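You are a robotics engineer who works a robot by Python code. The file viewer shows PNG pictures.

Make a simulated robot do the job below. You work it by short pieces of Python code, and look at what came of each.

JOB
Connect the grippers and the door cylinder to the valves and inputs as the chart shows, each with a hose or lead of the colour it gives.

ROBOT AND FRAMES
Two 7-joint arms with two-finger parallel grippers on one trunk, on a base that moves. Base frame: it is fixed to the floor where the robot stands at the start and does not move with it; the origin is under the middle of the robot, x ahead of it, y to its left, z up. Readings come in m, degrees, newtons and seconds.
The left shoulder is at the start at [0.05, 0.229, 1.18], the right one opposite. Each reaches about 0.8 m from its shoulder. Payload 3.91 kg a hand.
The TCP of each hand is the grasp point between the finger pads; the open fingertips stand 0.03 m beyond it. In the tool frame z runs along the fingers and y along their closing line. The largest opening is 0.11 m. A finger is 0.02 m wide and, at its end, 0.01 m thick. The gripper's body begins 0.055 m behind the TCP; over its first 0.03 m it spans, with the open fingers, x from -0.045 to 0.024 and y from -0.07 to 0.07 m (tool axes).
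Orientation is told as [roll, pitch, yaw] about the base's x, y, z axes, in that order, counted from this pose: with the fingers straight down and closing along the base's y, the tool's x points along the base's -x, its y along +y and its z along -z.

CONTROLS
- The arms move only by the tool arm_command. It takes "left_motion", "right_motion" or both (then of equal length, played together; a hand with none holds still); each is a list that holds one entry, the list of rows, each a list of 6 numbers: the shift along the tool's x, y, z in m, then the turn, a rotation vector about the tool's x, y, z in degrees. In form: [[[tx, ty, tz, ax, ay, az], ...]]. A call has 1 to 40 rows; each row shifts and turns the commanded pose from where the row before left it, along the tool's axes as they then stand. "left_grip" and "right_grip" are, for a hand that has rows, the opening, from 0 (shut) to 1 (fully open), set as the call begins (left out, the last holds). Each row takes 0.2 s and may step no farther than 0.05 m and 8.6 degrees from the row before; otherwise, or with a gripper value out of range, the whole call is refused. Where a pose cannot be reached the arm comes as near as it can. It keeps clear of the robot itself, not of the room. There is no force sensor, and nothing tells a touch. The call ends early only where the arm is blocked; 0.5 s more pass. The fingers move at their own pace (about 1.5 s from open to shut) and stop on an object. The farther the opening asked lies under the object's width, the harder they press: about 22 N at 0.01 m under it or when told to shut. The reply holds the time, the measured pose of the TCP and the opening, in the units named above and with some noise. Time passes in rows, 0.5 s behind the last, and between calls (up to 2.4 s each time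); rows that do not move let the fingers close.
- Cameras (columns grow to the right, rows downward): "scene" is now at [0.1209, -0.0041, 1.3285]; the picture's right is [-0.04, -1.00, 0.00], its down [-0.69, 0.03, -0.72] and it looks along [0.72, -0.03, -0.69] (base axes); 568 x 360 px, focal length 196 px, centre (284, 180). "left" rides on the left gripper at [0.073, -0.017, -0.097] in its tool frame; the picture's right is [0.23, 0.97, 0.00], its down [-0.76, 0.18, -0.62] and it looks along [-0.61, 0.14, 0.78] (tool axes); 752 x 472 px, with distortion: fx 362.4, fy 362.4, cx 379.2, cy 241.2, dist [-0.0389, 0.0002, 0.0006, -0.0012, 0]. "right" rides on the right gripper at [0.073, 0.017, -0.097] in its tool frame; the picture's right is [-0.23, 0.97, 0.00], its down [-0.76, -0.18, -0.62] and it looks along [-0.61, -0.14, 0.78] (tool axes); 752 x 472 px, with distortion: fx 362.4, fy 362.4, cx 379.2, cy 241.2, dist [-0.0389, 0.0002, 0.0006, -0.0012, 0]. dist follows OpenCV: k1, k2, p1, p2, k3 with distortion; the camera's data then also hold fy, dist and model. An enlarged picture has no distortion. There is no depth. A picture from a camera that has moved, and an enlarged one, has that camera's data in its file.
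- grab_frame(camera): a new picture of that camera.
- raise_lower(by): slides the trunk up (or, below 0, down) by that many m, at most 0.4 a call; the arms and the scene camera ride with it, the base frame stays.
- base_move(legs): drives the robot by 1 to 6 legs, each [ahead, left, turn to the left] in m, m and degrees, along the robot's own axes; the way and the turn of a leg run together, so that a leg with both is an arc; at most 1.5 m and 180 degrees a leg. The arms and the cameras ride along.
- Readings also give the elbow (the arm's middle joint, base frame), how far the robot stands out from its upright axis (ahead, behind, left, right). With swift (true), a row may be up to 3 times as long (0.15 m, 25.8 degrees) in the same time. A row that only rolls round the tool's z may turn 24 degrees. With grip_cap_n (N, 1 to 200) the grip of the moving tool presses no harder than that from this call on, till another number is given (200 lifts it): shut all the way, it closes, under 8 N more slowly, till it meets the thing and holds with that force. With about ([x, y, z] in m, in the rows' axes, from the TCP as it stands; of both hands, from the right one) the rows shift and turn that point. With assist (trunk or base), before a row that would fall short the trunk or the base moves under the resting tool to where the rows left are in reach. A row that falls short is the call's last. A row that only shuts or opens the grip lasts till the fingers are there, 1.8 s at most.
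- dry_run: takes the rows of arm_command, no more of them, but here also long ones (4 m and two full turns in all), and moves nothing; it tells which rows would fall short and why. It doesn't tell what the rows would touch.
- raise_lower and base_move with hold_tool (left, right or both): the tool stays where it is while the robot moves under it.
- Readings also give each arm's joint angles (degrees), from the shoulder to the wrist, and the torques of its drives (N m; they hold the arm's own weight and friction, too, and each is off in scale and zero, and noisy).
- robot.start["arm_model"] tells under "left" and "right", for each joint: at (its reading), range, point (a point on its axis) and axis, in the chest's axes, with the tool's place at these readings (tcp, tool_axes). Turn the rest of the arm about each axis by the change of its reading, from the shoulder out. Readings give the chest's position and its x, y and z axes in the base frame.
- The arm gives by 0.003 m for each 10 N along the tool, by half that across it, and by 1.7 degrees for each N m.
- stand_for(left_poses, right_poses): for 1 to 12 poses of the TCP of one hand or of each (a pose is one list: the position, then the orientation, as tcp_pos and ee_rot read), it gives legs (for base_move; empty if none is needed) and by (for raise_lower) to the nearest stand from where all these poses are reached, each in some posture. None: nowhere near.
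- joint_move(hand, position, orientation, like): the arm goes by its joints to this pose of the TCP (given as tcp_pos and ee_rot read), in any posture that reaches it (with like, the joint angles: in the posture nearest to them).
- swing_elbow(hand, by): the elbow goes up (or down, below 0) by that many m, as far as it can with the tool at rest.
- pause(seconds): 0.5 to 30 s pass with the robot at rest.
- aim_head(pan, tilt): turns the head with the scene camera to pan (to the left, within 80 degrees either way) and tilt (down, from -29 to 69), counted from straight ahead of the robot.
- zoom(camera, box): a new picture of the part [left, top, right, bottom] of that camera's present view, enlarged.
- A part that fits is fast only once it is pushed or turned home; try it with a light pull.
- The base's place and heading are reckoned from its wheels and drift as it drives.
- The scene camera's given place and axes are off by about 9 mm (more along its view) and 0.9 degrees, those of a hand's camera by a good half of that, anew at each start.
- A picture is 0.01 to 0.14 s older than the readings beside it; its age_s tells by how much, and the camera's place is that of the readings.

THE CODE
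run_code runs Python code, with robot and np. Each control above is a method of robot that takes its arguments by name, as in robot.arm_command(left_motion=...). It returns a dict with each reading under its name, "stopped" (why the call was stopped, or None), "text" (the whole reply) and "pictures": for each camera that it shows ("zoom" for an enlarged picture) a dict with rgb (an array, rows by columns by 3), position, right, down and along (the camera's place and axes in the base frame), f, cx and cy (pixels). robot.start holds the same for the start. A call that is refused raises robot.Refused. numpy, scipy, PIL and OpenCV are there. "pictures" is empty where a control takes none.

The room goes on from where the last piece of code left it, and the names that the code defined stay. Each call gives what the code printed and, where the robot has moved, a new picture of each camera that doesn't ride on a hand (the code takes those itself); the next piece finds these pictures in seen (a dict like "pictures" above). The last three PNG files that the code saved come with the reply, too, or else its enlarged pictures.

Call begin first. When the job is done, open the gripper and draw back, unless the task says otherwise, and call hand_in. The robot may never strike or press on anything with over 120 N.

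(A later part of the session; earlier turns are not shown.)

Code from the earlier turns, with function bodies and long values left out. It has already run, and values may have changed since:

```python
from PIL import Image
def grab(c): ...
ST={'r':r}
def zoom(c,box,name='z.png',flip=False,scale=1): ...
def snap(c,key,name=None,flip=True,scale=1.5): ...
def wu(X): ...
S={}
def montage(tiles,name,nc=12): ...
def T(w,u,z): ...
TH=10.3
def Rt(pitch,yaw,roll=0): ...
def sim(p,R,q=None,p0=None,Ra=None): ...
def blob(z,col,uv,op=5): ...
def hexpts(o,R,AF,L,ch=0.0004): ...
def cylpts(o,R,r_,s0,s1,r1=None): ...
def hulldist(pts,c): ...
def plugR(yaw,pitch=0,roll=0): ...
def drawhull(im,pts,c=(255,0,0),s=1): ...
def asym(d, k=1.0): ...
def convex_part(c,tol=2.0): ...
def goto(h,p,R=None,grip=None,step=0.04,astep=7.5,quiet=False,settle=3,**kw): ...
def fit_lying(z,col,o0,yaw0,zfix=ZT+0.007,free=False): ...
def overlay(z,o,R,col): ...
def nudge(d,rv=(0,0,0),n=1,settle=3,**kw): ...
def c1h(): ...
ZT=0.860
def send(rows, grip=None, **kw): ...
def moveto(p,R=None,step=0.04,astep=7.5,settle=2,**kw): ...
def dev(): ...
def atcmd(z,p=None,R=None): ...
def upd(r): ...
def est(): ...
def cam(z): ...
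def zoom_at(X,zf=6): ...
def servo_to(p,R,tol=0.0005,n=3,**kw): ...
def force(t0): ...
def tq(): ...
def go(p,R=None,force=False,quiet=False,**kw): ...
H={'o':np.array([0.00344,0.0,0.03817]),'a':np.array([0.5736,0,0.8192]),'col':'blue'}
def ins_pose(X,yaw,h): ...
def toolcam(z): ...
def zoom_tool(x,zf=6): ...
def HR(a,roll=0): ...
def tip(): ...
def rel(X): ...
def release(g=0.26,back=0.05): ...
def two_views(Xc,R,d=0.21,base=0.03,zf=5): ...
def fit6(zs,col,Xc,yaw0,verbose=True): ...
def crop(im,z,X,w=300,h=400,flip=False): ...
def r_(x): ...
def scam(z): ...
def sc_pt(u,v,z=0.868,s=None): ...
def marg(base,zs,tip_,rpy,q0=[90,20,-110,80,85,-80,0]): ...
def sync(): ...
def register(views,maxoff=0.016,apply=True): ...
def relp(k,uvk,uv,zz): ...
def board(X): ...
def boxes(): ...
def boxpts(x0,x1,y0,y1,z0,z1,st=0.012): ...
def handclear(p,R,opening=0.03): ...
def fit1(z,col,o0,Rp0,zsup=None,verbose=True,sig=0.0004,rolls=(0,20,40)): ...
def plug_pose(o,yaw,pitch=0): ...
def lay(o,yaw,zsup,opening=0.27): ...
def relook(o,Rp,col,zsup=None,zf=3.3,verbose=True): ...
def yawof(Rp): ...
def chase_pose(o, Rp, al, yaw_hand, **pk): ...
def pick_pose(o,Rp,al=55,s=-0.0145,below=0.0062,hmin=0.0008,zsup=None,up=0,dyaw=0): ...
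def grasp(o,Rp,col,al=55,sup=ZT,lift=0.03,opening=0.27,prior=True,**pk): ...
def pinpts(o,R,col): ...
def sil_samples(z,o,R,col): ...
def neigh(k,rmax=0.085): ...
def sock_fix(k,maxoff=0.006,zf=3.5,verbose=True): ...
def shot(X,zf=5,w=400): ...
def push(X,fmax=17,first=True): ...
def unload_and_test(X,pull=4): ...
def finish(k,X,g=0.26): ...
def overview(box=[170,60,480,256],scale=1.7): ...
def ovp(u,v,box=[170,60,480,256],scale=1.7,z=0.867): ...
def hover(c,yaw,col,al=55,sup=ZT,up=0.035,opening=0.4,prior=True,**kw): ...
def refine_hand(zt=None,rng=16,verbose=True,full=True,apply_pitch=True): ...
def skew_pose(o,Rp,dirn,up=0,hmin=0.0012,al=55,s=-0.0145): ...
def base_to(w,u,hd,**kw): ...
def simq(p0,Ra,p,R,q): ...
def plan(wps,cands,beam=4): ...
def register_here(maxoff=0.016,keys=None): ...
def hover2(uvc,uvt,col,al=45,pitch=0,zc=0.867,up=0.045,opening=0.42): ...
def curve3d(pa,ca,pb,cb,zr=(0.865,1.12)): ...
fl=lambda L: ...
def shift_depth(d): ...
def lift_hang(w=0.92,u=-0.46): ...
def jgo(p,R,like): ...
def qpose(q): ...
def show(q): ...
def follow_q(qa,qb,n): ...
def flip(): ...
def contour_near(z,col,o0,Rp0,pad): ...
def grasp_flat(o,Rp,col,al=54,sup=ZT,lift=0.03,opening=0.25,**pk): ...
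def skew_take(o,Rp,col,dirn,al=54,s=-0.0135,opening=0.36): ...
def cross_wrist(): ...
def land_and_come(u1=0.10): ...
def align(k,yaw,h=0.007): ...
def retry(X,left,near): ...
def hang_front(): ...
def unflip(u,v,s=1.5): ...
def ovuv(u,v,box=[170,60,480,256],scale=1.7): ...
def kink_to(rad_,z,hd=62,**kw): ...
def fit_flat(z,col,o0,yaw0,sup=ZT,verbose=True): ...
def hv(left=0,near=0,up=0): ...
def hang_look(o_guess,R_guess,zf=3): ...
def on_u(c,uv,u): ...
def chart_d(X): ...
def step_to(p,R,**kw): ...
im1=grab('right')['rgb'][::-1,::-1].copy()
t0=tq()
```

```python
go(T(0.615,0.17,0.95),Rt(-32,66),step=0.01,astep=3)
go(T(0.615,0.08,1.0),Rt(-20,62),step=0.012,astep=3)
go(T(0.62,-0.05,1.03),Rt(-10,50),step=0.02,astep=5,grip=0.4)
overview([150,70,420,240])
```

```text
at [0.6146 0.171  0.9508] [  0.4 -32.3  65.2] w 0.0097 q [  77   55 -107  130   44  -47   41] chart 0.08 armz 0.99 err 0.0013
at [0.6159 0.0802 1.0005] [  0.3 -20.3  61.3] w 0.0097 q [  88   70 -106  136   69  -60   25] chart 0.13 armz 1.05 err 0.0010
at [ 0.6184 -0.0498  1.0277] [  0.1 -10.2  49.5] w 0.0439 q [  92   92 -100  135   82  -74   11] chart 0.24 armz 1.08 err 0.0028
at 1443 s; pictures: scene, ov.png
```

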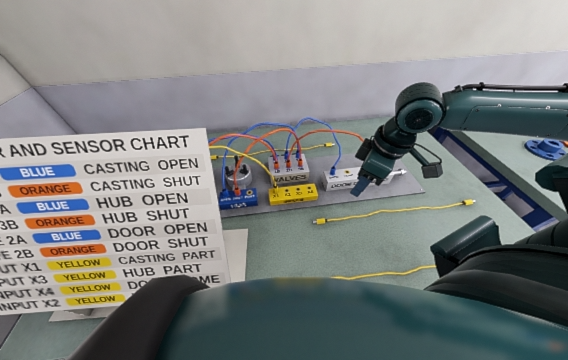

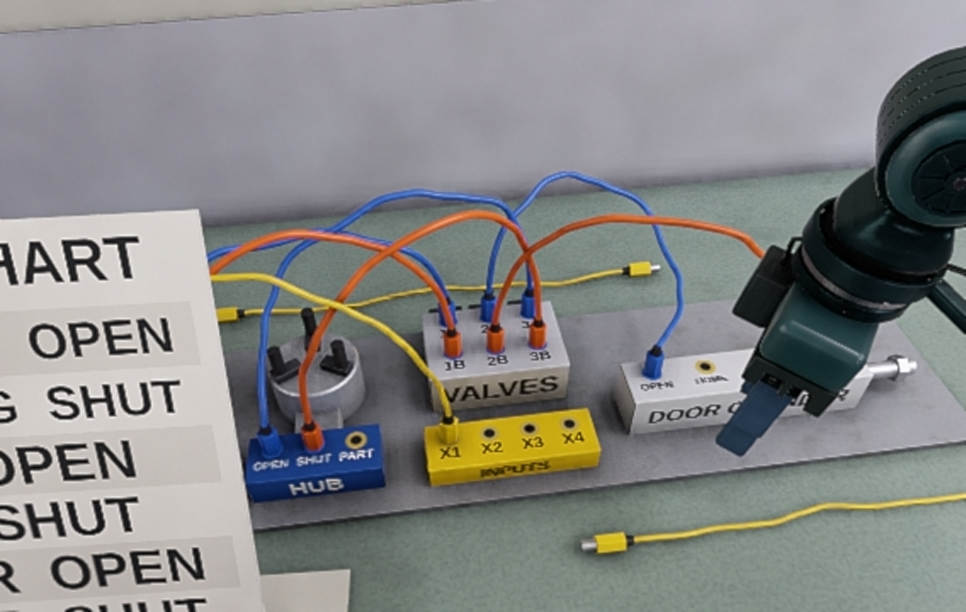

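```python
H.update(o=np.array([0.0034,0,0.0384]),a=np.array([0.598,0,0.802]))
for yw in (15,25,35,45):
    p,R=ins_pose(S['hP'],yw,-0.012);s_=sim(p,R);print(yw,handclear(p,R,0.024),s_['chart'],s_['margin'])
bx=[150,70,420,240]
c=ovp(611,543,box=bx);tp=ovp(581,546,box=bx);yw=np.degrees(np.arctan2(*(wu(tp)-wu(c))[[1,0]]));print(wu(c),yw)
Rp=plugR(yw+TH);o=c+0.012*Rp[:,0]
p,R=pick_pose(o,Rp,53);print(handclear(p,R),sim(p,R))
```

```text
15 {'body': [(48, 'X1'), (65, 'hS'), (70, 'inputs')], 'fingers': [(2, 'hubcast'), (4, 'hS'), (25, 'chucks')]} 0.037 9
25 {'body': [(39, 'X1'), (68, 'hS'), (69, 'inputs')], 'fingers': [(2, 'hubcast'), (5, 'hS'), (21, 'chucks')]} 0.053 9
35 {'body': [(34, 'X1'), (69, '1B'), (69, 'chucks')], 'fingers': [(2, 'hubcast'), (6, 'hS'), (17, 'chucks')]} 0.067 9
45 {'body': [(33, 'X1'), (60, '1B'), (65, 'chucks')], 'fingers': [(2, 'hubcast'), (9, 'hS'), (14, 'chucks')]} 0.074 10
[0.615 0.034 0.867] 86.76899009963189
{'body': [(29, 'plate'), (31, 'table'), (39, 'door')], 'fingers': [(1, 'table'), (19, 'plate'), (48, 'inputs')]} {'q': array([ 37.,  82., -84., 109., 149., -26.,  73.]), 'err': np.float64(0.0), 'margin': 12, 'chart': np.float64(0.232), 'armz': np.float64(0.9)}
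at 1443 s; pictures: none, as the robot has not moved
```

```python
go(T(0.61,-0.03,1.0),Rt(10,-60),step=0.02,astep=7)
p,R=pick_pose(o,Rp,50,up=0.035);print(sim(p,R));go(p,R,step=0.02,astep=5,grip=0.36)
z=zoom_at(o-0.010*Rp[:,0],3);o,Rp=fit_flat(z,'yellow',o,yawof(Rp))
Image.fromarray(overlay(z,o,Rp,'yellow')).save('z.png')
```

```text
at [ 0.6085 -0.0297  0.9989] [ -0.   10.4 -60.6] w 0.0439 q [  89   84 -103  129   90  -74  120] chart 0.19 armz 1.06 err 0.0019
{'q': array([ 57.,  86., -99., 116., 137., -26.,  89.]), 'err': np.float64(0.0), 'margin': 17, 'chart': np.float64(0.203), 'armz': np.float64(0.941)}
at [0.6141 0.0157 0.9225] [ -0.2  50.1 -94.1] w 0.0397 q [  68   86 -111  116  138  -24   88] chart 0.23 armz 0.94 err 0.0008
flat centre [0.6154 0.035  0.867 ] yaw 87.3 res 0.40 n 102
at 1450 s; pictures: scene, z.png
```

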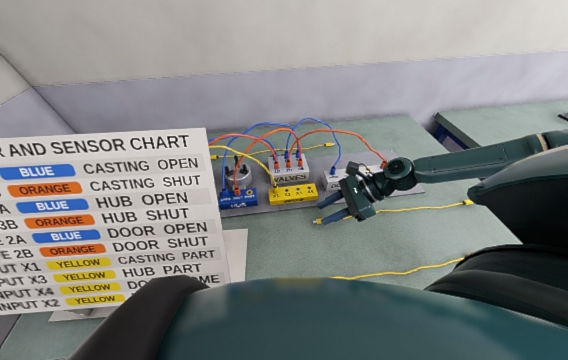

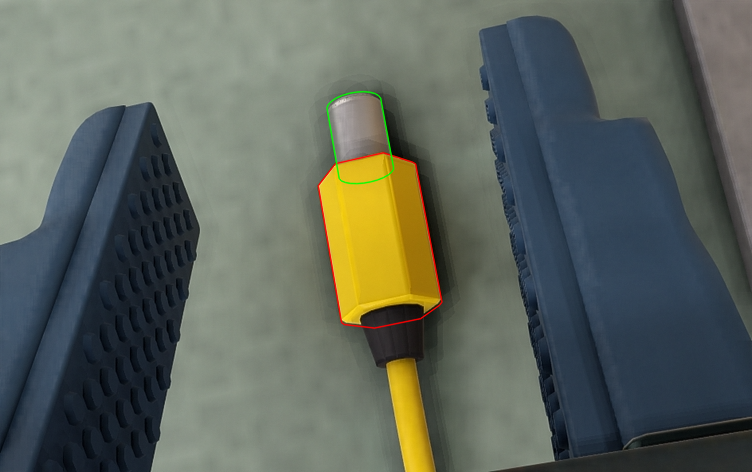

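```python
grasp_flat(o,Rp,'yellow',al=53)
go(T(0.585,0.13,0.96),Rt(45,-88),step=0.012,astep=4)
go(T(0.63,0.15,1.0),Rt(5,-45),step=0.012,astep=5)
overview([170,70,440,240])
```

```text
flat centre [0.616  0.0334 0.867 ] yaw 87.3 res 0.86 n 172
in tool [-3.2  0.1 28. ] [ 0.603 -0.003  0.798] F [ 0.2  1.4 -1.8] C1h 0.3
width 0.015
in-hand shift along -0.06 lateral 0.23 mm, pitch 0 roll 0 score 7.1 [ 4.   0.2 37.5] lean 37.1
at [0.5853 0.1297 0.9598] [ -0.5  45.4 -89.1] w 0.015 q [  82   70 -117  129   85  -22  154] chart 0.13 armz 0.99 err 0.0005
at [0.6313 0.1504 0.998 ] [  0.    5.1 -45.5] w 0.015 q [ 102   41 -116  116   94  -66  134] chart 0.04 armz 1.06 err 0.0024
at 1461 s; pictures: scene, m.png, ov.png
```

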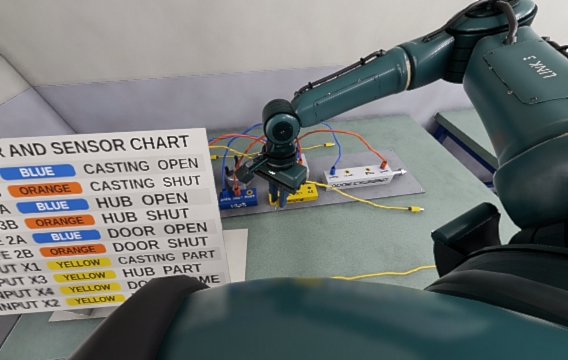

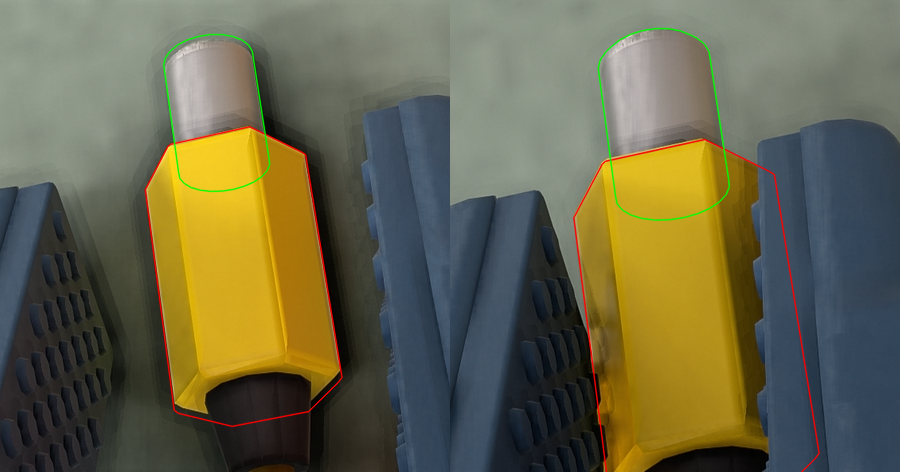

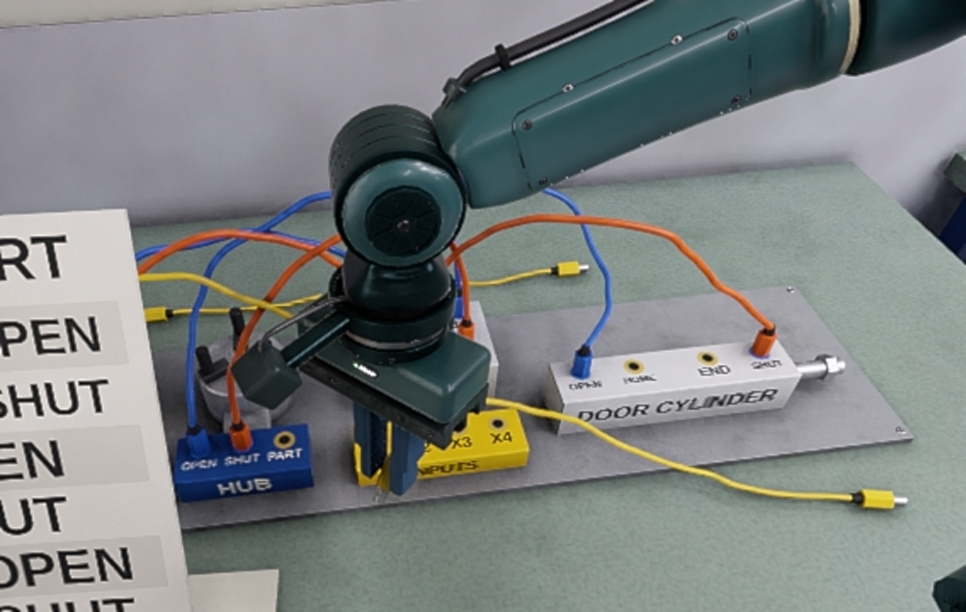

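```python
go(T(0.66,0.165,1.0),Rt(-25,10),step=0.012,astep=5)
p,R=ins_pose(S['hP'],28,0.03);print(sim(p,R));go(p,R,step=0.008,astep=3)
snap('right','v4');overview([170,70,440,240])
```

```text
at [0.6601 0.166  1.0004] [  0.3 -24.7   9.1] w 0.015 q [ 107   34 -125  125   60  -66  107] chart 0.03 armz 1.05 err 0.0010
{'q': array([  91.,   34., -116.,  114.,   39.,  -59.,   90.]), 'err': np.float64(0.0), 'margin': 22, 'chart': np.float64(0.033), 'armz': np.float64(1.007)}
at [0.7193 0.2188 0.9725] [  0.4 -37.1  27.2] w 0.015 q [  98   31 -125  114   40  -55   97] chart 0.05 armz 1.01 err 0.0032
at 1467 s; pictures: scene, v4.png, ov.png
```

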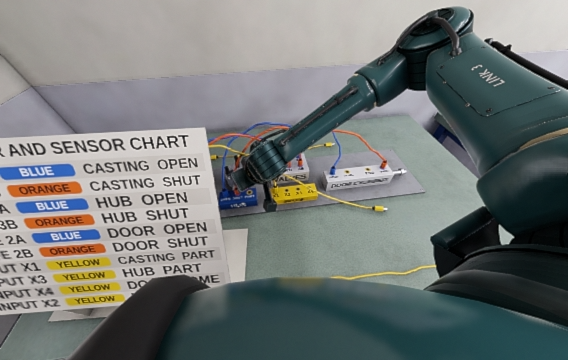

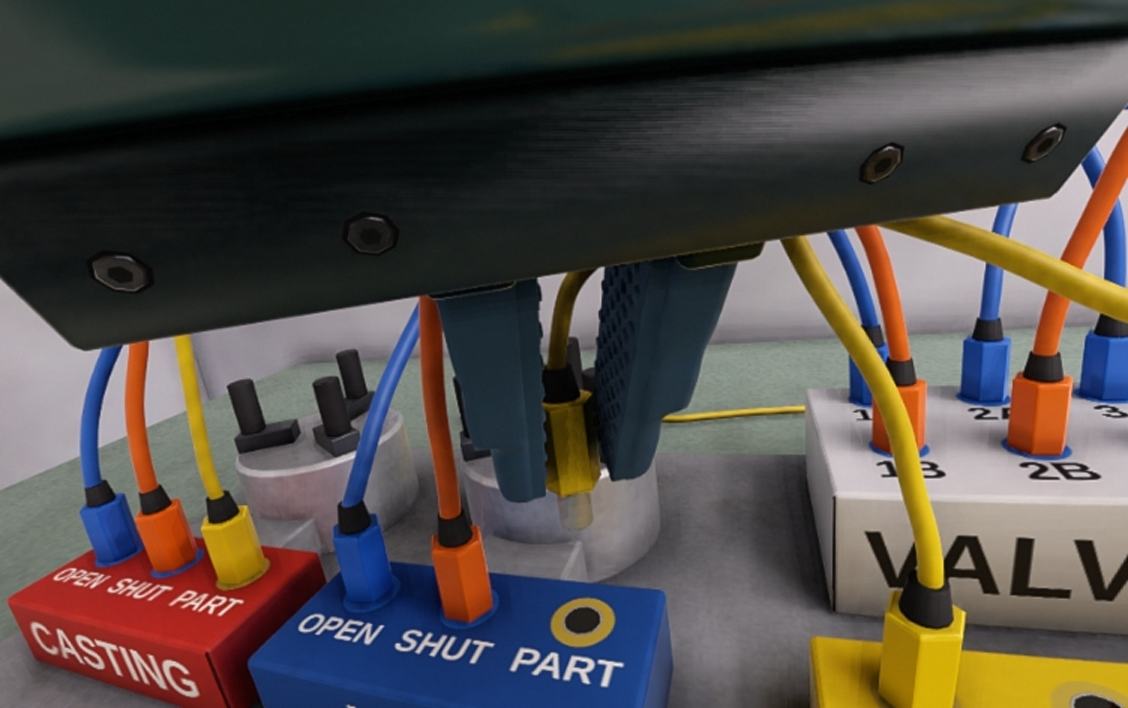

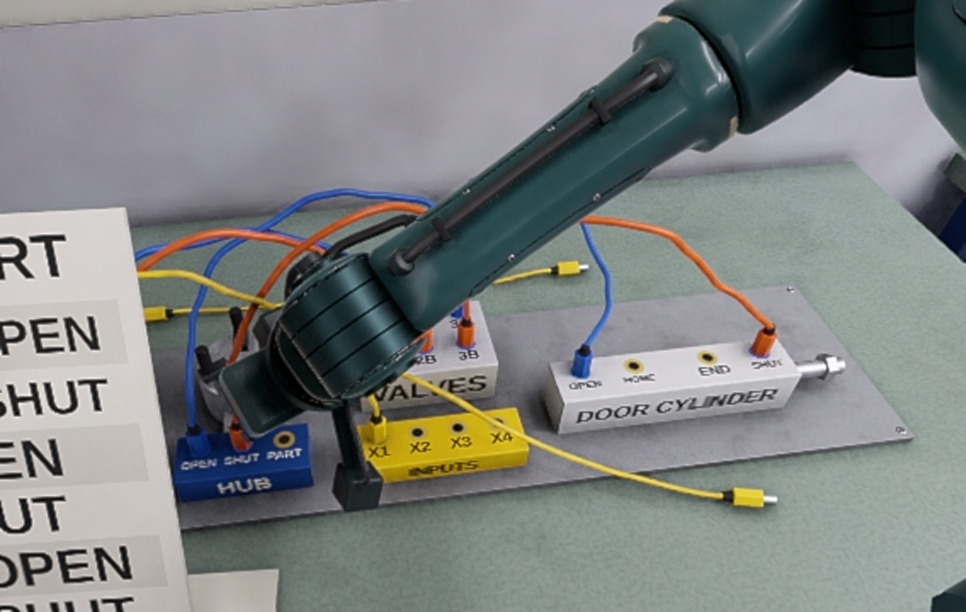

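```python
im=refine_hand(apply_pitch=False)
X=align('hP',28,h=0.009);ok=push(X);print(ok)
```

```text
in-hand shift along -0.01 lateral 0.04 mm, pitch -1 roll 0 score 7.2 [ 4.   0.3 37.5] lean 37.1
{'body': [(36, 'X1'), (68, 'hS'), (68, 'inputs')], 'fingers': [(1, 'hubcast'), (6, 'hS'), (19, 'chucks')]}
seen ['hP'] shift [ 0.9  1.  -0. ] res 0.0 tip-socket [-0.9 -1.  15.5]
shift [0.5 0.5 0. ] tip-socket [0.5 0.1 8.8]
depth/force -0.4/2 1.0/3 3.0/4 4.3/4 5.8/8 6.4/10 8.4/10 10.6/9 10.4/13 11.2/14 11.1/18 F [-4.5 -4.3 18.2] rel [  0.2  -1.3 -11.1] w 0.015
True
at 1480 s; pictures: scene, m.png
```

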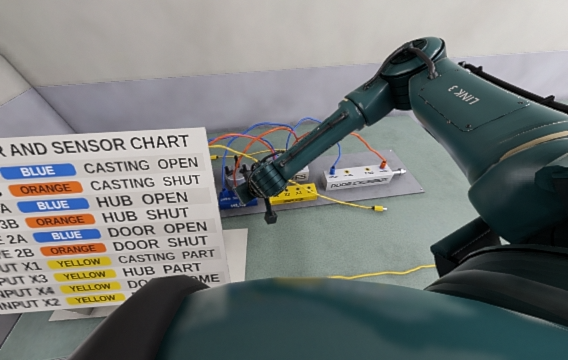

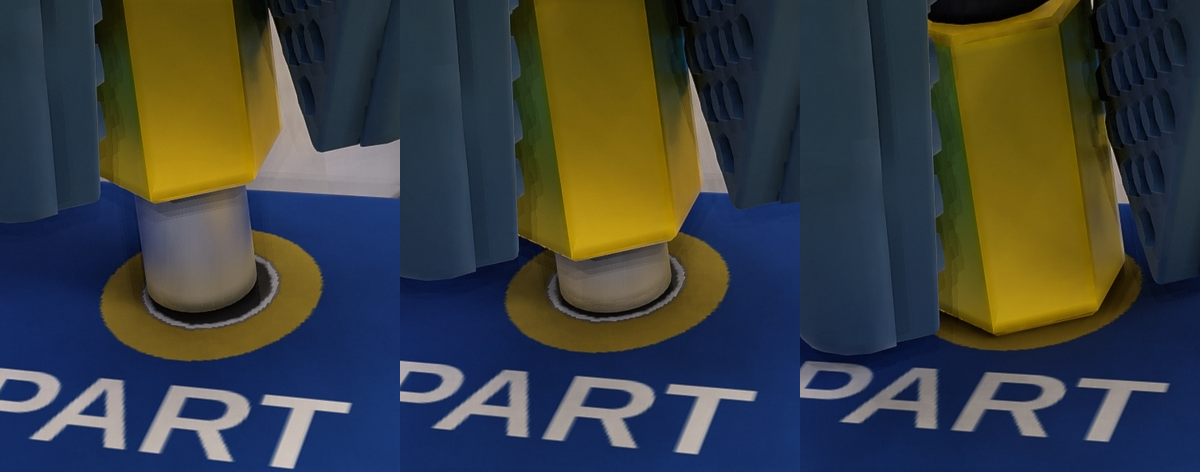

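```python
finish('hP',X,0.215)
go(T(0.65,0.17,0.985),Rt(-35,35),step=0.008,astep=3)
overview([170,70,440,240])
```

```text
pull test 10.1/8 10.0/6 10.0/2 9.6/-1 10.0/-3 11.2/-5 HELD
at [0.6523 0.1694 0.9849] [  0.3 -35.   34. ] w 0.0239 q [  99   43 -126  132   35  -58   92] chart 0.07 armz 1.02 err 0.0023
at 1493 s; pictures: scene, z.png, ov.png
```

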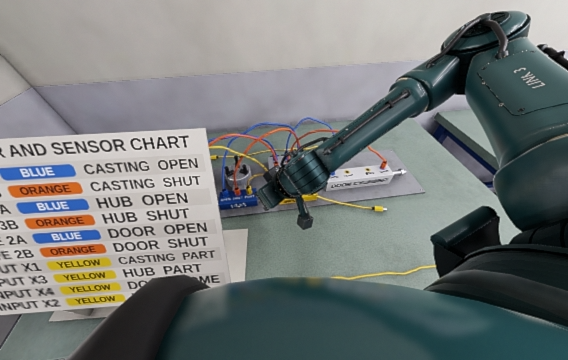

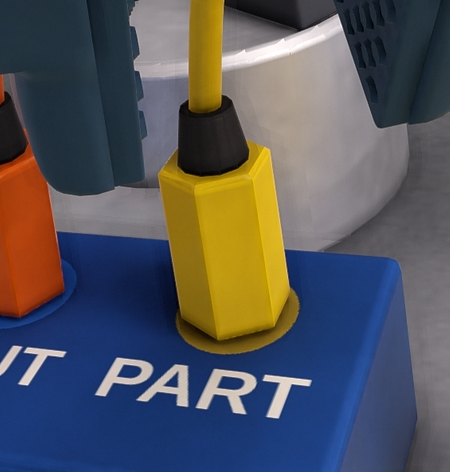

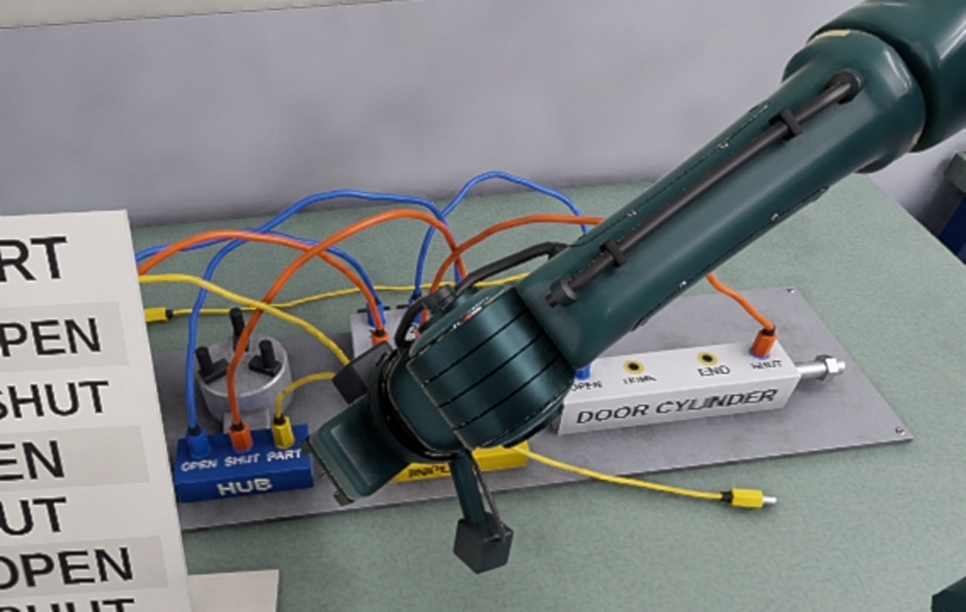

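```python
go(T(0.64,0.14,1.04),Rt(-22,50),step=0.012,astep=4)
go(T(0.61,-0.03,1.05),Rt(5,70),step=0.02,astep=5)
bx=[170,70,440,240];overview(bx)
c=ovp(747,497,box=bx);tp=ovp(776,500,box=bx);yw=np.degrees(np.arctan2(*(wu(tp)-wu(c))[[1,0]]));print(wu(c),yw)
Rp=plugR(yw+TH);o=c+0.012*Rp[:,0]
for al in (53,48):
    p,R=pick_pose(o,Rp,al);print(handclear(p,R),sim(p,R))
```

```text
at [0.6411 0.141  1.0409] [  0.1 -22.2  49.1] w 0.0239 q [ 112   51 -122  132   72  -55   52] chart 0.07 armz 1.09 err 0.0018
at [ 0.6088 -0.0298  1.0496] [ 0.2  4.8 69.6] w 0.0239 q [ 117   76 -122  133   91  -86    2] chart 0.20 armz 1.11 err 0.0013
[ 0.6281 -0.1527  0.867 ] -106.90742338070913
{'body': [(-3, 'door'), (20, 'dO'), (24, 'plate')], 'fingers': [(1, 'plate'), (1, 'table'), (35, 'door')]} {'q': array([  79.,   52., -124.,   99.,   72., -103.,   -1.]), 'err': np.float64(0.0), 'margin': 12, 'chart': np.float64(0.193), 'armz': np.float64(0.9)}
{'body': [(-2, 'door'), (25, 'dO'), (33, 'plate')], 'fingers': [(1, 'plate'), (1, 'table'), (37, 'door')]} {'q': array([  79.,   56., -122.,  102.,   70., -100.,   -2.]), 'err': np.float64(0.0), 'margin': 15, 'chart': np.float64(0.197), 'armz': np.float64(0.91)}
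at 1497 s; pictures: scene, ov.png
```

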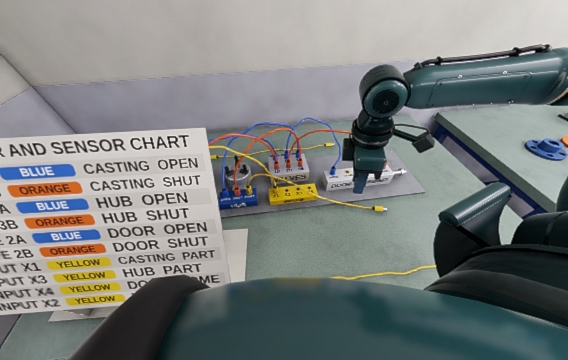

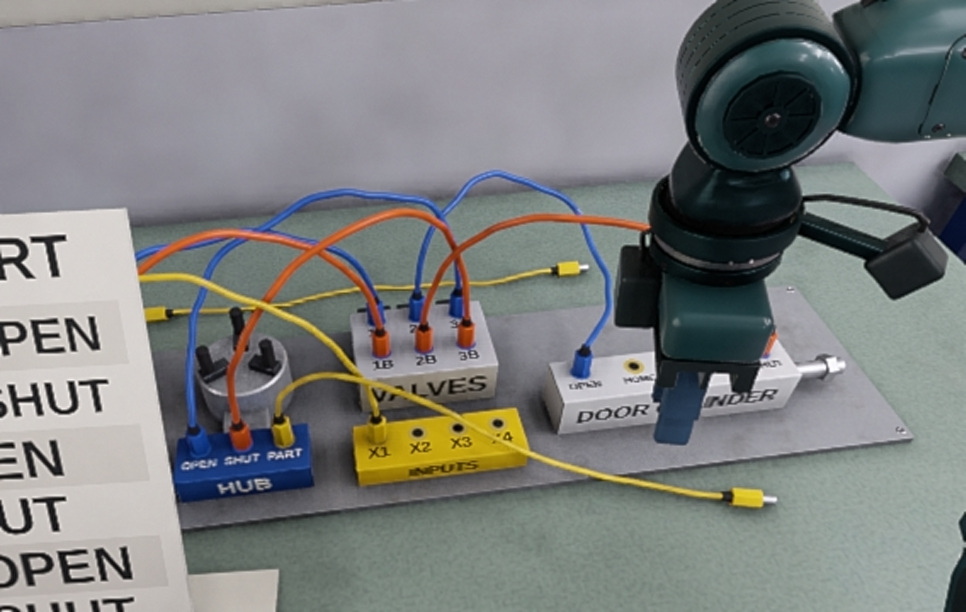

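```python
p,R=skew_pose(o,Rp,-92,al=52);print(handclear(p,R,0.036),sim(p,R))
p,R=skew_pose(o,Rp,-92,up=0.035,al=52);go(p,R,step=0.02,astep=5,grip=0.36)
z=zoom_at(o-0.010*Rp[:,0],3);o,Rp=fit_flat(z,'yellow',o,yawof(Rp))
Image.fromarray(overlay(z,o,Rp,'yellow')).save('z.png')
p,R=skew_pose(o,Rp,-92,al=52);print(handclear(p,R,0.036))
```

```text
{'body': [(18, 'door'), (26, 'plate'), (33, 'table')], 'fingers': [(0, 'plate'), (1, 'table'), (50, 'door')]} {'q': array([  77.,   54., -124.,  108.,   59., -103.,   -5.]), 'err': np.float64(0.0), 'margin': 12, 'chart': np.float64(0.188), 'armz': np.float64(0.903)}
at [ 0.6271 -0.1308  0.9222] [ 0.7 52.1 87.8] w 0.0398 q [  90   53 -134  113   67 -102   -3] chart 0.20 armz 0.94 err 0.0027
flat centre [ 0.6274 -0.1516  0.867 ] yaw -105.6 res 0.54 n 103
{'body': [(18, 'door'), (26, 'plate'), (33, 'table')], 'fingers': [(1, 'plate'), (1, 'table'), (51, 'door')]}
at 1499 s; pictures: scene, z.png
```

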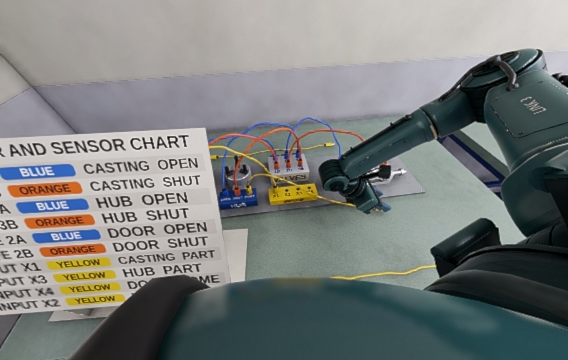

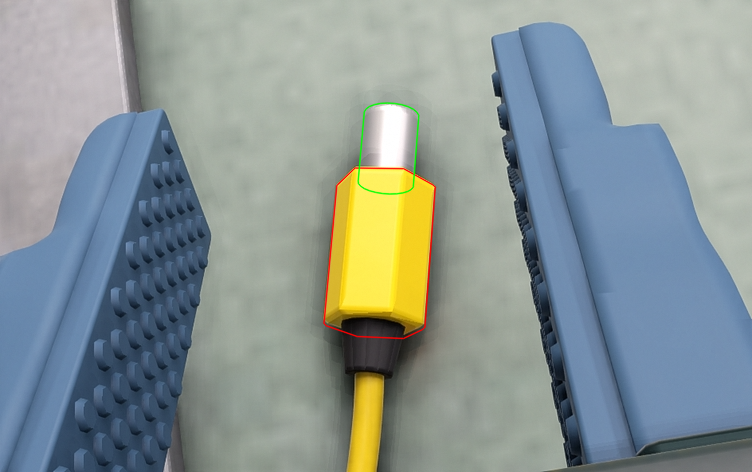

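```python
im=skew_take(o,Rp,'yellow',-92,al=52,opening=0.27)
im=refine_hand(apply_pitch=False)
o,Rp=lay(T(0.585,-0.155,0.867),-103,ZT,opening=0.27)
z=zoom_at(o-0.008*Rp[:,0],4);o,Rp=fit_flat(z,'yellow',o,yawof(Rp))
montage([im[:,150:600],overlay(z,o,Rp,'yellow')[:,150:600]],'m.png')
```

```text
[0.3 0.5 0.2]
width 0.0148
in-hand shift along 0.08 lateral -0.15 mm, pitch -1 roll 0 score 7.6 [ 3.5 -0.2 38.1] lean 38.0
at [ 0.5904 -0.1231  0.9   ] [ 0.4 52.1 76.7] w 0.0148 q [  81   54 -128  111   72 -104    7] chart 0.20 armz 0.91 err 0.0018
laid, axis z 0.8670 [ 1.  -1.2  2.1]
flat centre [ 0.5868 -0.1435  0.867 ] yaw -110.3 res 0.74 n 175
at 1514 s; pictures: scene, m.png
```

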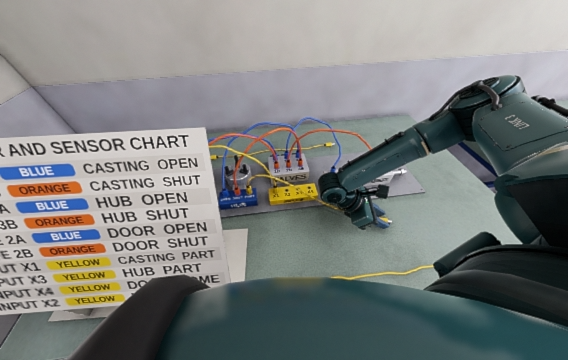

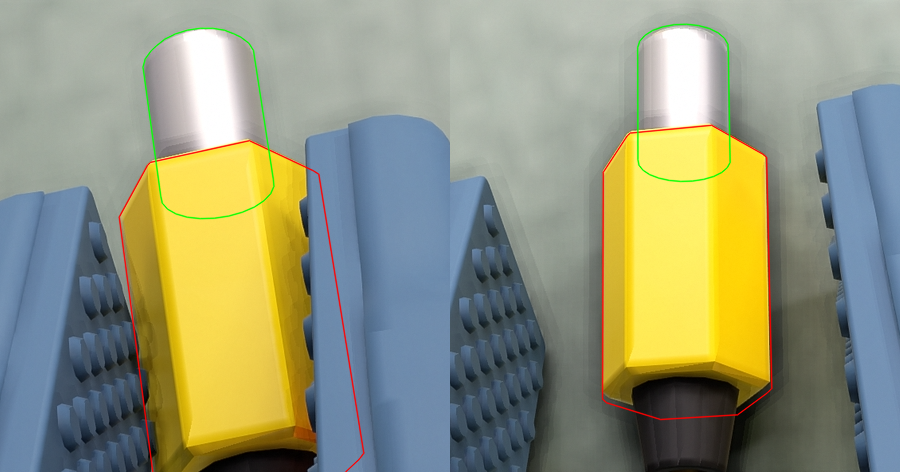

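```python
grasp_flat(o,Rp,'yellow',al=53)
go(T(0.61,-0.09,1.0),Rt(30,65),step=0.015,astep=5)
go(T(0.68,-0.01,1.05),Rt(-15,35),step=0.012,astep=5)
overview(bx)
```

```text
flat centre [ 0.5872 -0.1432  0.867 ] yaw -110.1 res 0.98 n 195
in tool [-3.5 -1.6 28.5] [0.6 0.  0.8] F [-0.2 -0.5 -0.7] C1h 0.9
width 0.015
in-hand shift along 0.51 lateral 0.07 mm, pitch -2 roll 0 score 8.7 [ 4.   0.1 38.5] lean 36.9
at [ 0.61   -0.0893  1.0002] [ 0.3 30.3 64.4] w 0.015 q [  96   69 -114  122   84 -103    6] chart 0.20 armz 1.04 err 0.0007
at [ 0.6811 -0.0099  1.0493] [  0.4 -15.   34. ] w 0.015 q [  97   80 -101  127   81  -72   31] chart 0.21 armz 1.10 err 0.0012
at 1525 s; pictures: scene, m.png, ov.png
```

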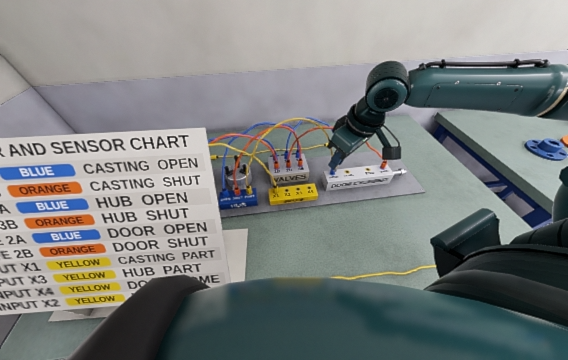

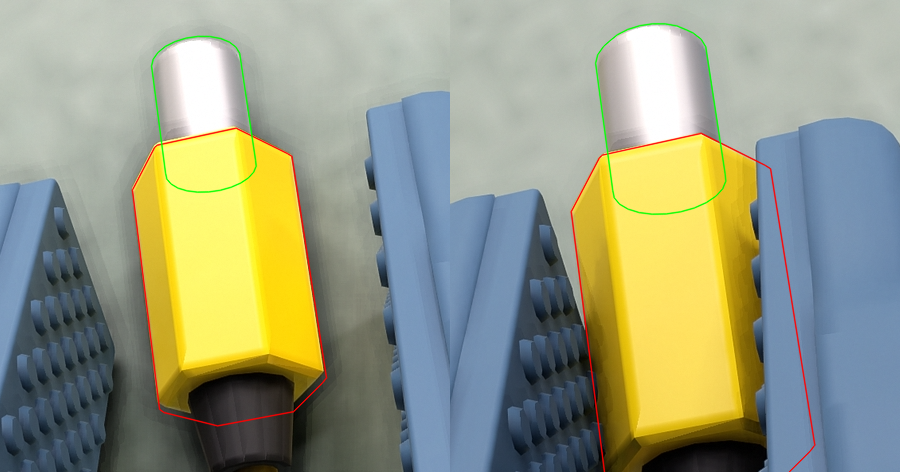

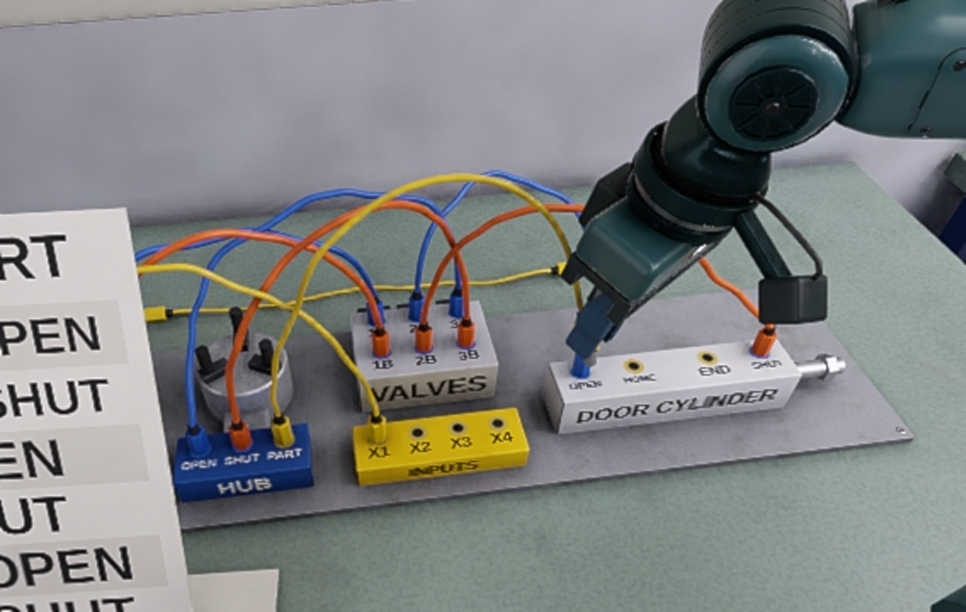

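```python
go(T(0.72,0.06,1.02),Rt(-35,8),step=0.01,astep=4)
p,R=ins_pose(S['X3'],6,0.03);print(sim(p,R));go(p,R,step=0.008,astep=3)
snap('right','v4');overview(bx)
```

```text
at [0.7204 0.0593 1.0195] [  0.  -34.6   7.4] w 0.015 q [  91   63 -108  129   44  -71   86] chart 0.14 armz 1.06 err 0.0009
{'q': array([  78.,   58., -106.,  128.,   30.,  -74.,   95.]), 'err': np.float64(0.0), 'margin': 15, 'chart': np.float64(0.128), 'armz': np.float64(1.003)}
at [0.7051 0.0762 0.9676] [  0.2 -36.7   5.2] w 0.015 q [  82   57 -110  128   31  -73   97] chart 0.13 armz 1.00 err 0.0010
at 1530 s; pictures: scene, v4.png, ov.png
```

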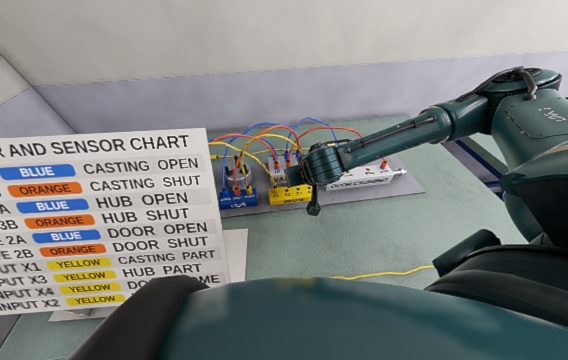

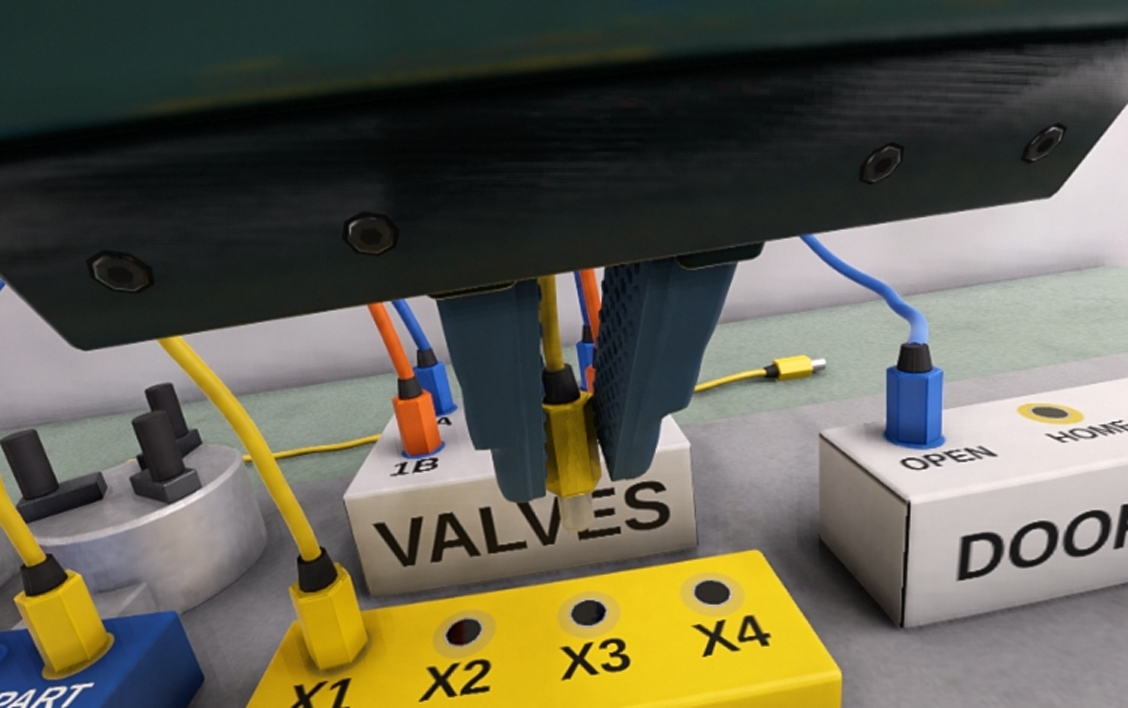

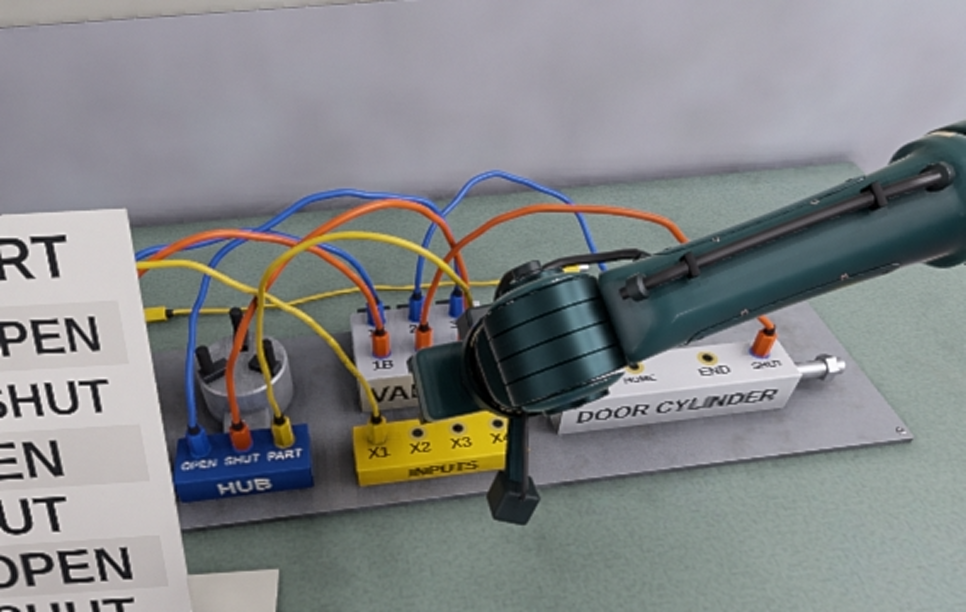

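```python
X=align('X3',6,h=0.009);ok=push(X);print(ok)
```

```text
{'body': [(66, 'X1'), (69, 'dO'), (71, 'door')], 'fingers': [(3, 'inputs'), (28, 'plate'), (35, 'table')]}
seen ['X3', 'X2', 'X4'] shift [0.7 0.8 0.3] res 0.13 tip-socket [-0.9 -1.  15.5]
shift [1.3 1.1 0.5] tip-socket [0.6 0.1 8.7]
depth/force -0.1/1 2.2/2 4.0/4 5.5/5 7.3/8 7.8/9 8.3/12 11.2/11 12.1/10 11.8/15 12.1/17 F [-4.  -2.1 17.4] rel [ -0.4  -0.4 -12.1] w 0.015
True
at 1541 s; pictures: scene, m.png
```

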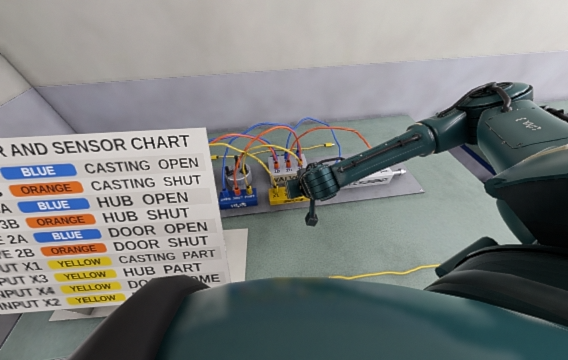

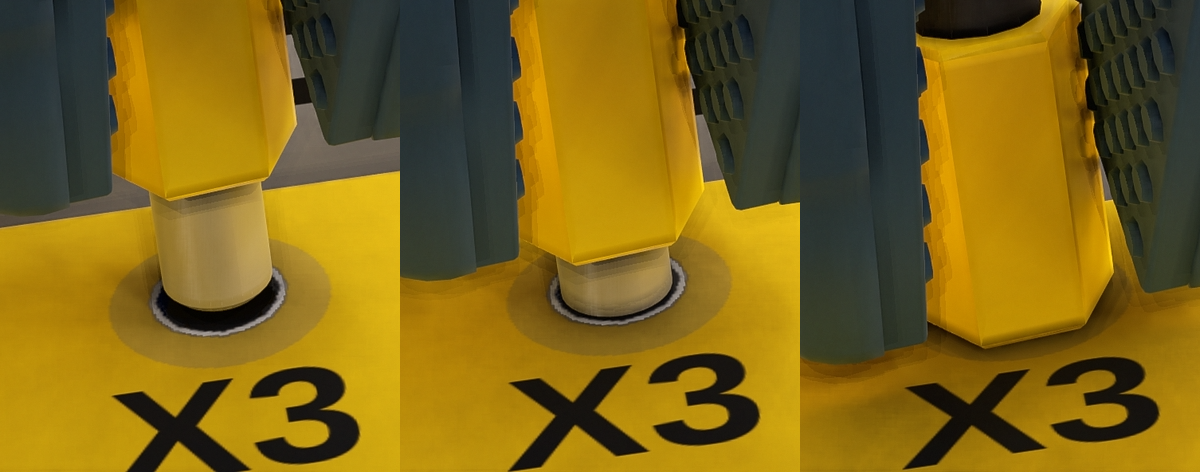

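```python
finish('X3',X,0.26)
go(T(0.645,0.07,0.99),Rt(-28,8),step=0.008,astep=3)
overview(bx)
```

```text
pull test 13.1/7 12.2/2 12.1/-1 12.6/-5 HELD
at [0.6466 0.0691 0.9888] [  0.2 -27.8   7.3] w 0.0291 q [  86   61 -108  138   43  -77   95] chart 0.13 armz 1.03 err 0.0022
at 1550 s; pictures: scene, z.png, ov.png
```

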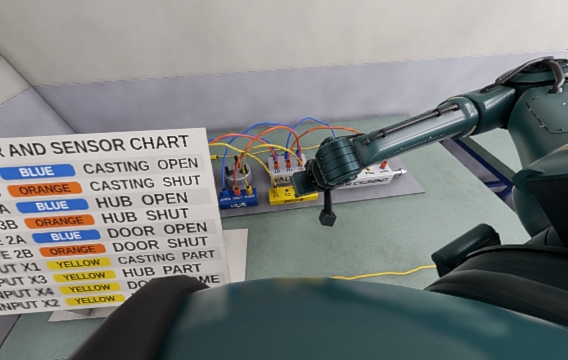

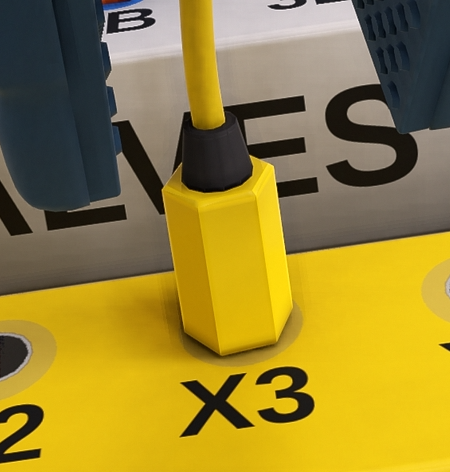

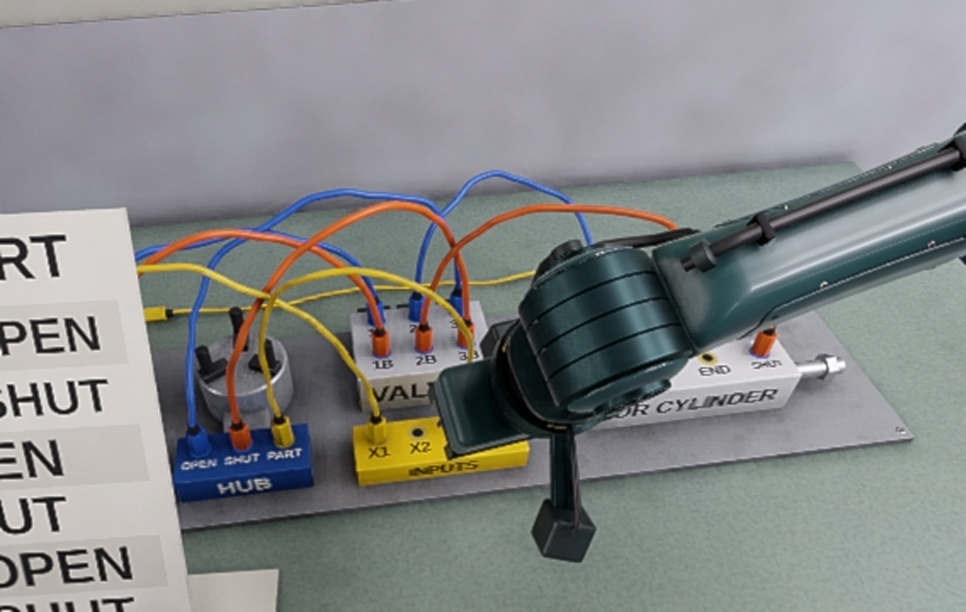

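```python
go(T(0.635,0.04,1.04),Rt(-12,5),step=0.012,astep=4)
go(T(0.62,0.0,1.06),Rt(5,-55),step=0.02,astep=6)
print(ST['r']['robot x, y, heading'])
base_to(0.09,0.15,15.8)
```

```text
at [0.635  0.0397 1.04  ] [  0.  -11.9   4.3] w 0.0291 q [  95   67 -101  135   75  -82   81] chart 0.14 armz 1.10 err 0.0003
at [0.6199 0.0009 1.0583] [ -0.2   5.3 -55.7] w 0.0291 q [ 95  76 -97 130  95 -85 125] chart 0.15 armz 1.12 err 0.0019
[0.1845, 0.2183, 26.6]
base [0.088  0.1421 0.    ] 16.1 None
at 1557 s; pictures: scene
```

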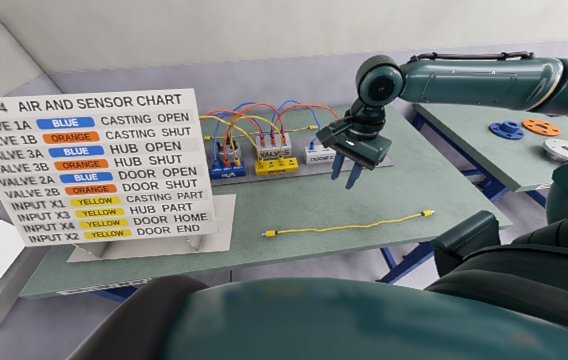

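```python
bx2=[230,190,450,270];overview(bx2)
c=sc_pt(270.5,233.5,0.867);tp=sc_pt(262,234.5,0.867);yw=np.degrees(np.arctan2(*(wu(tp)-wu(c))[[1,0]]));print(wu(c),yw, wu(sc_pt(427,213,0.867)))
Rp=plugR(yw+TH);o=c+0.012*Rp[:,0]
p,R=pick_pose(o,Rp,53);print(handclear(p,R),sim(p,R))
```

```text
[0.4696 0.149  0.867 ] 87.5940294833547 [ 0.4559 -0.3193  0.867 ]
{'body': [(31, 'table'), (133, 'plate'), (162, 'inputs')], 'fingers': [(1, 'table'), (165, 'plate'), (196, 'inputs')]} {'q': array([ 50.,  62., -95., 115.,  85., -13., 144.]), 'err': np.float64(0.0), 'margin': 15, 'chart': np.float64(0.081), 'armz': np.float64(0.9)}
at 1557 s; pictures: ov.png
```

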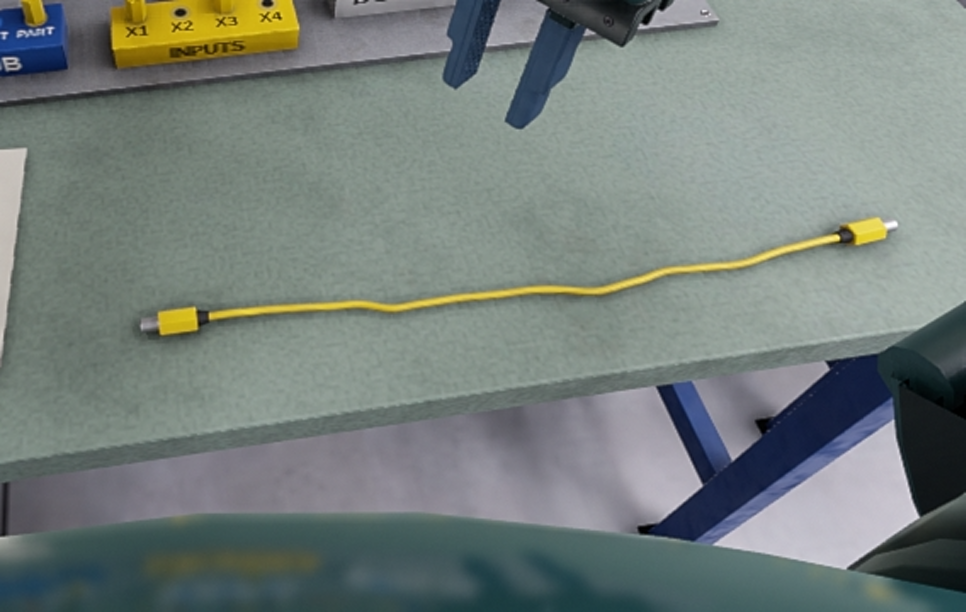

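```python
go(T(0.475,0.07,0.99),Rt(25,-85),step=0.02,astep=5)
p,R=pick_pose(o,Rp,48,up=0.035);go(p,R,step=0.015,astep=4,grip=0.36)
z=zoom_at(o-0.010*Rp[:,0],3)
o,Rp=fit1(z,'yellow',o,Rp,ZT);o,Rp=fit_flat(z,'yellow',o,yawof(Rp))
Image.fromarray(overlay(z,o,Rp,'yellow')).save('z.png')
```

```text
at [0.4755 0.07   0.9893] [ -0.3  25.4 -85.2] w 0.0291 q [ 80  68 -99 129  85 -55 160] chart 0.12 armz 1.04 err 0.0009
at [0.4697 0.1312 0.9218] [ -0.4  48.4 -92.9] w 0.0399 q [  63   63 -102  121   71  -19  165] chart 0.08 armz 0.94 err 0.0018
centre [0.4696 0.1499 0.8666] yaw(table) 88.2 pitch(down+) -0.0 roll -1.5 low 0.8595 res 0.32
flat centre [0.4696 0.1496 0.867 ] yaw 88.3 res 0.31 n 104
at 1562 s; pictures: scene, z.png
```

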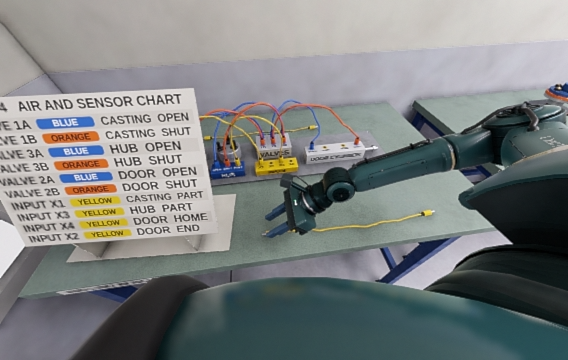

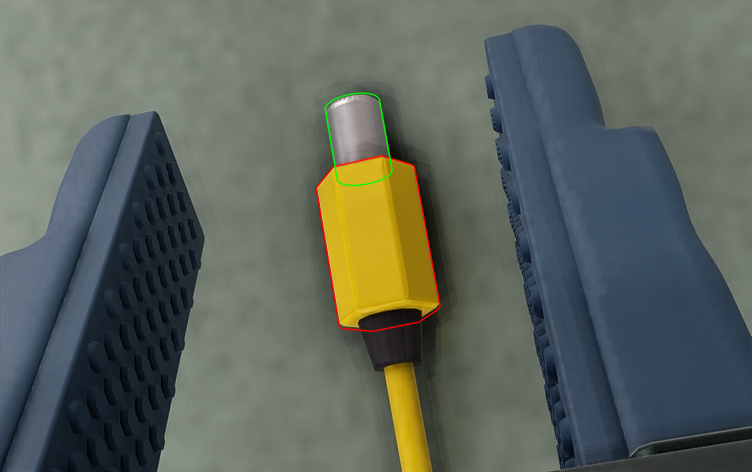

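```python
grasp_flat(o,Rp,'yellow',al=52)
go(T(0.48,0.09,0.97),Rt(25,-70),step=0.012,astep=4)
go(T(0.50,0.06,1.0),Rt(-8,-25),step=0.012,astep=4)
```

```text
flat centre [0.4701 0.1491 0.867 ] yaw 87.9 res 1.17 n 172
in tool [-4.6 -0.3 28.4] [ 0.617 -0.001  0.787] F [ 0.7  2.9 -2.9] C1h 1.8
width 0.0149
in-hand shift along -0.01 lateral -0.16 mm, pitch -1 roll 0 score 7.6 [ 2.8 -0.2 37.9] lean 38.1
at [0.4813 0.0894 0.9695] [ -0.1  25.3 -70.1] w 0.0149 q [  81   61 -102  121   92  -55  142] chart 0.10 armz 1.02 err 0.0016
at [0.5009 0.0601 0.9984] [  0.2  -7.9 -24.9] w 0.0149 q [  93   51 -107  126   76  -81  118] chart 0.10 armz 1.06 err 0.0018
at 1574 s; pictures: scene, m.png
```

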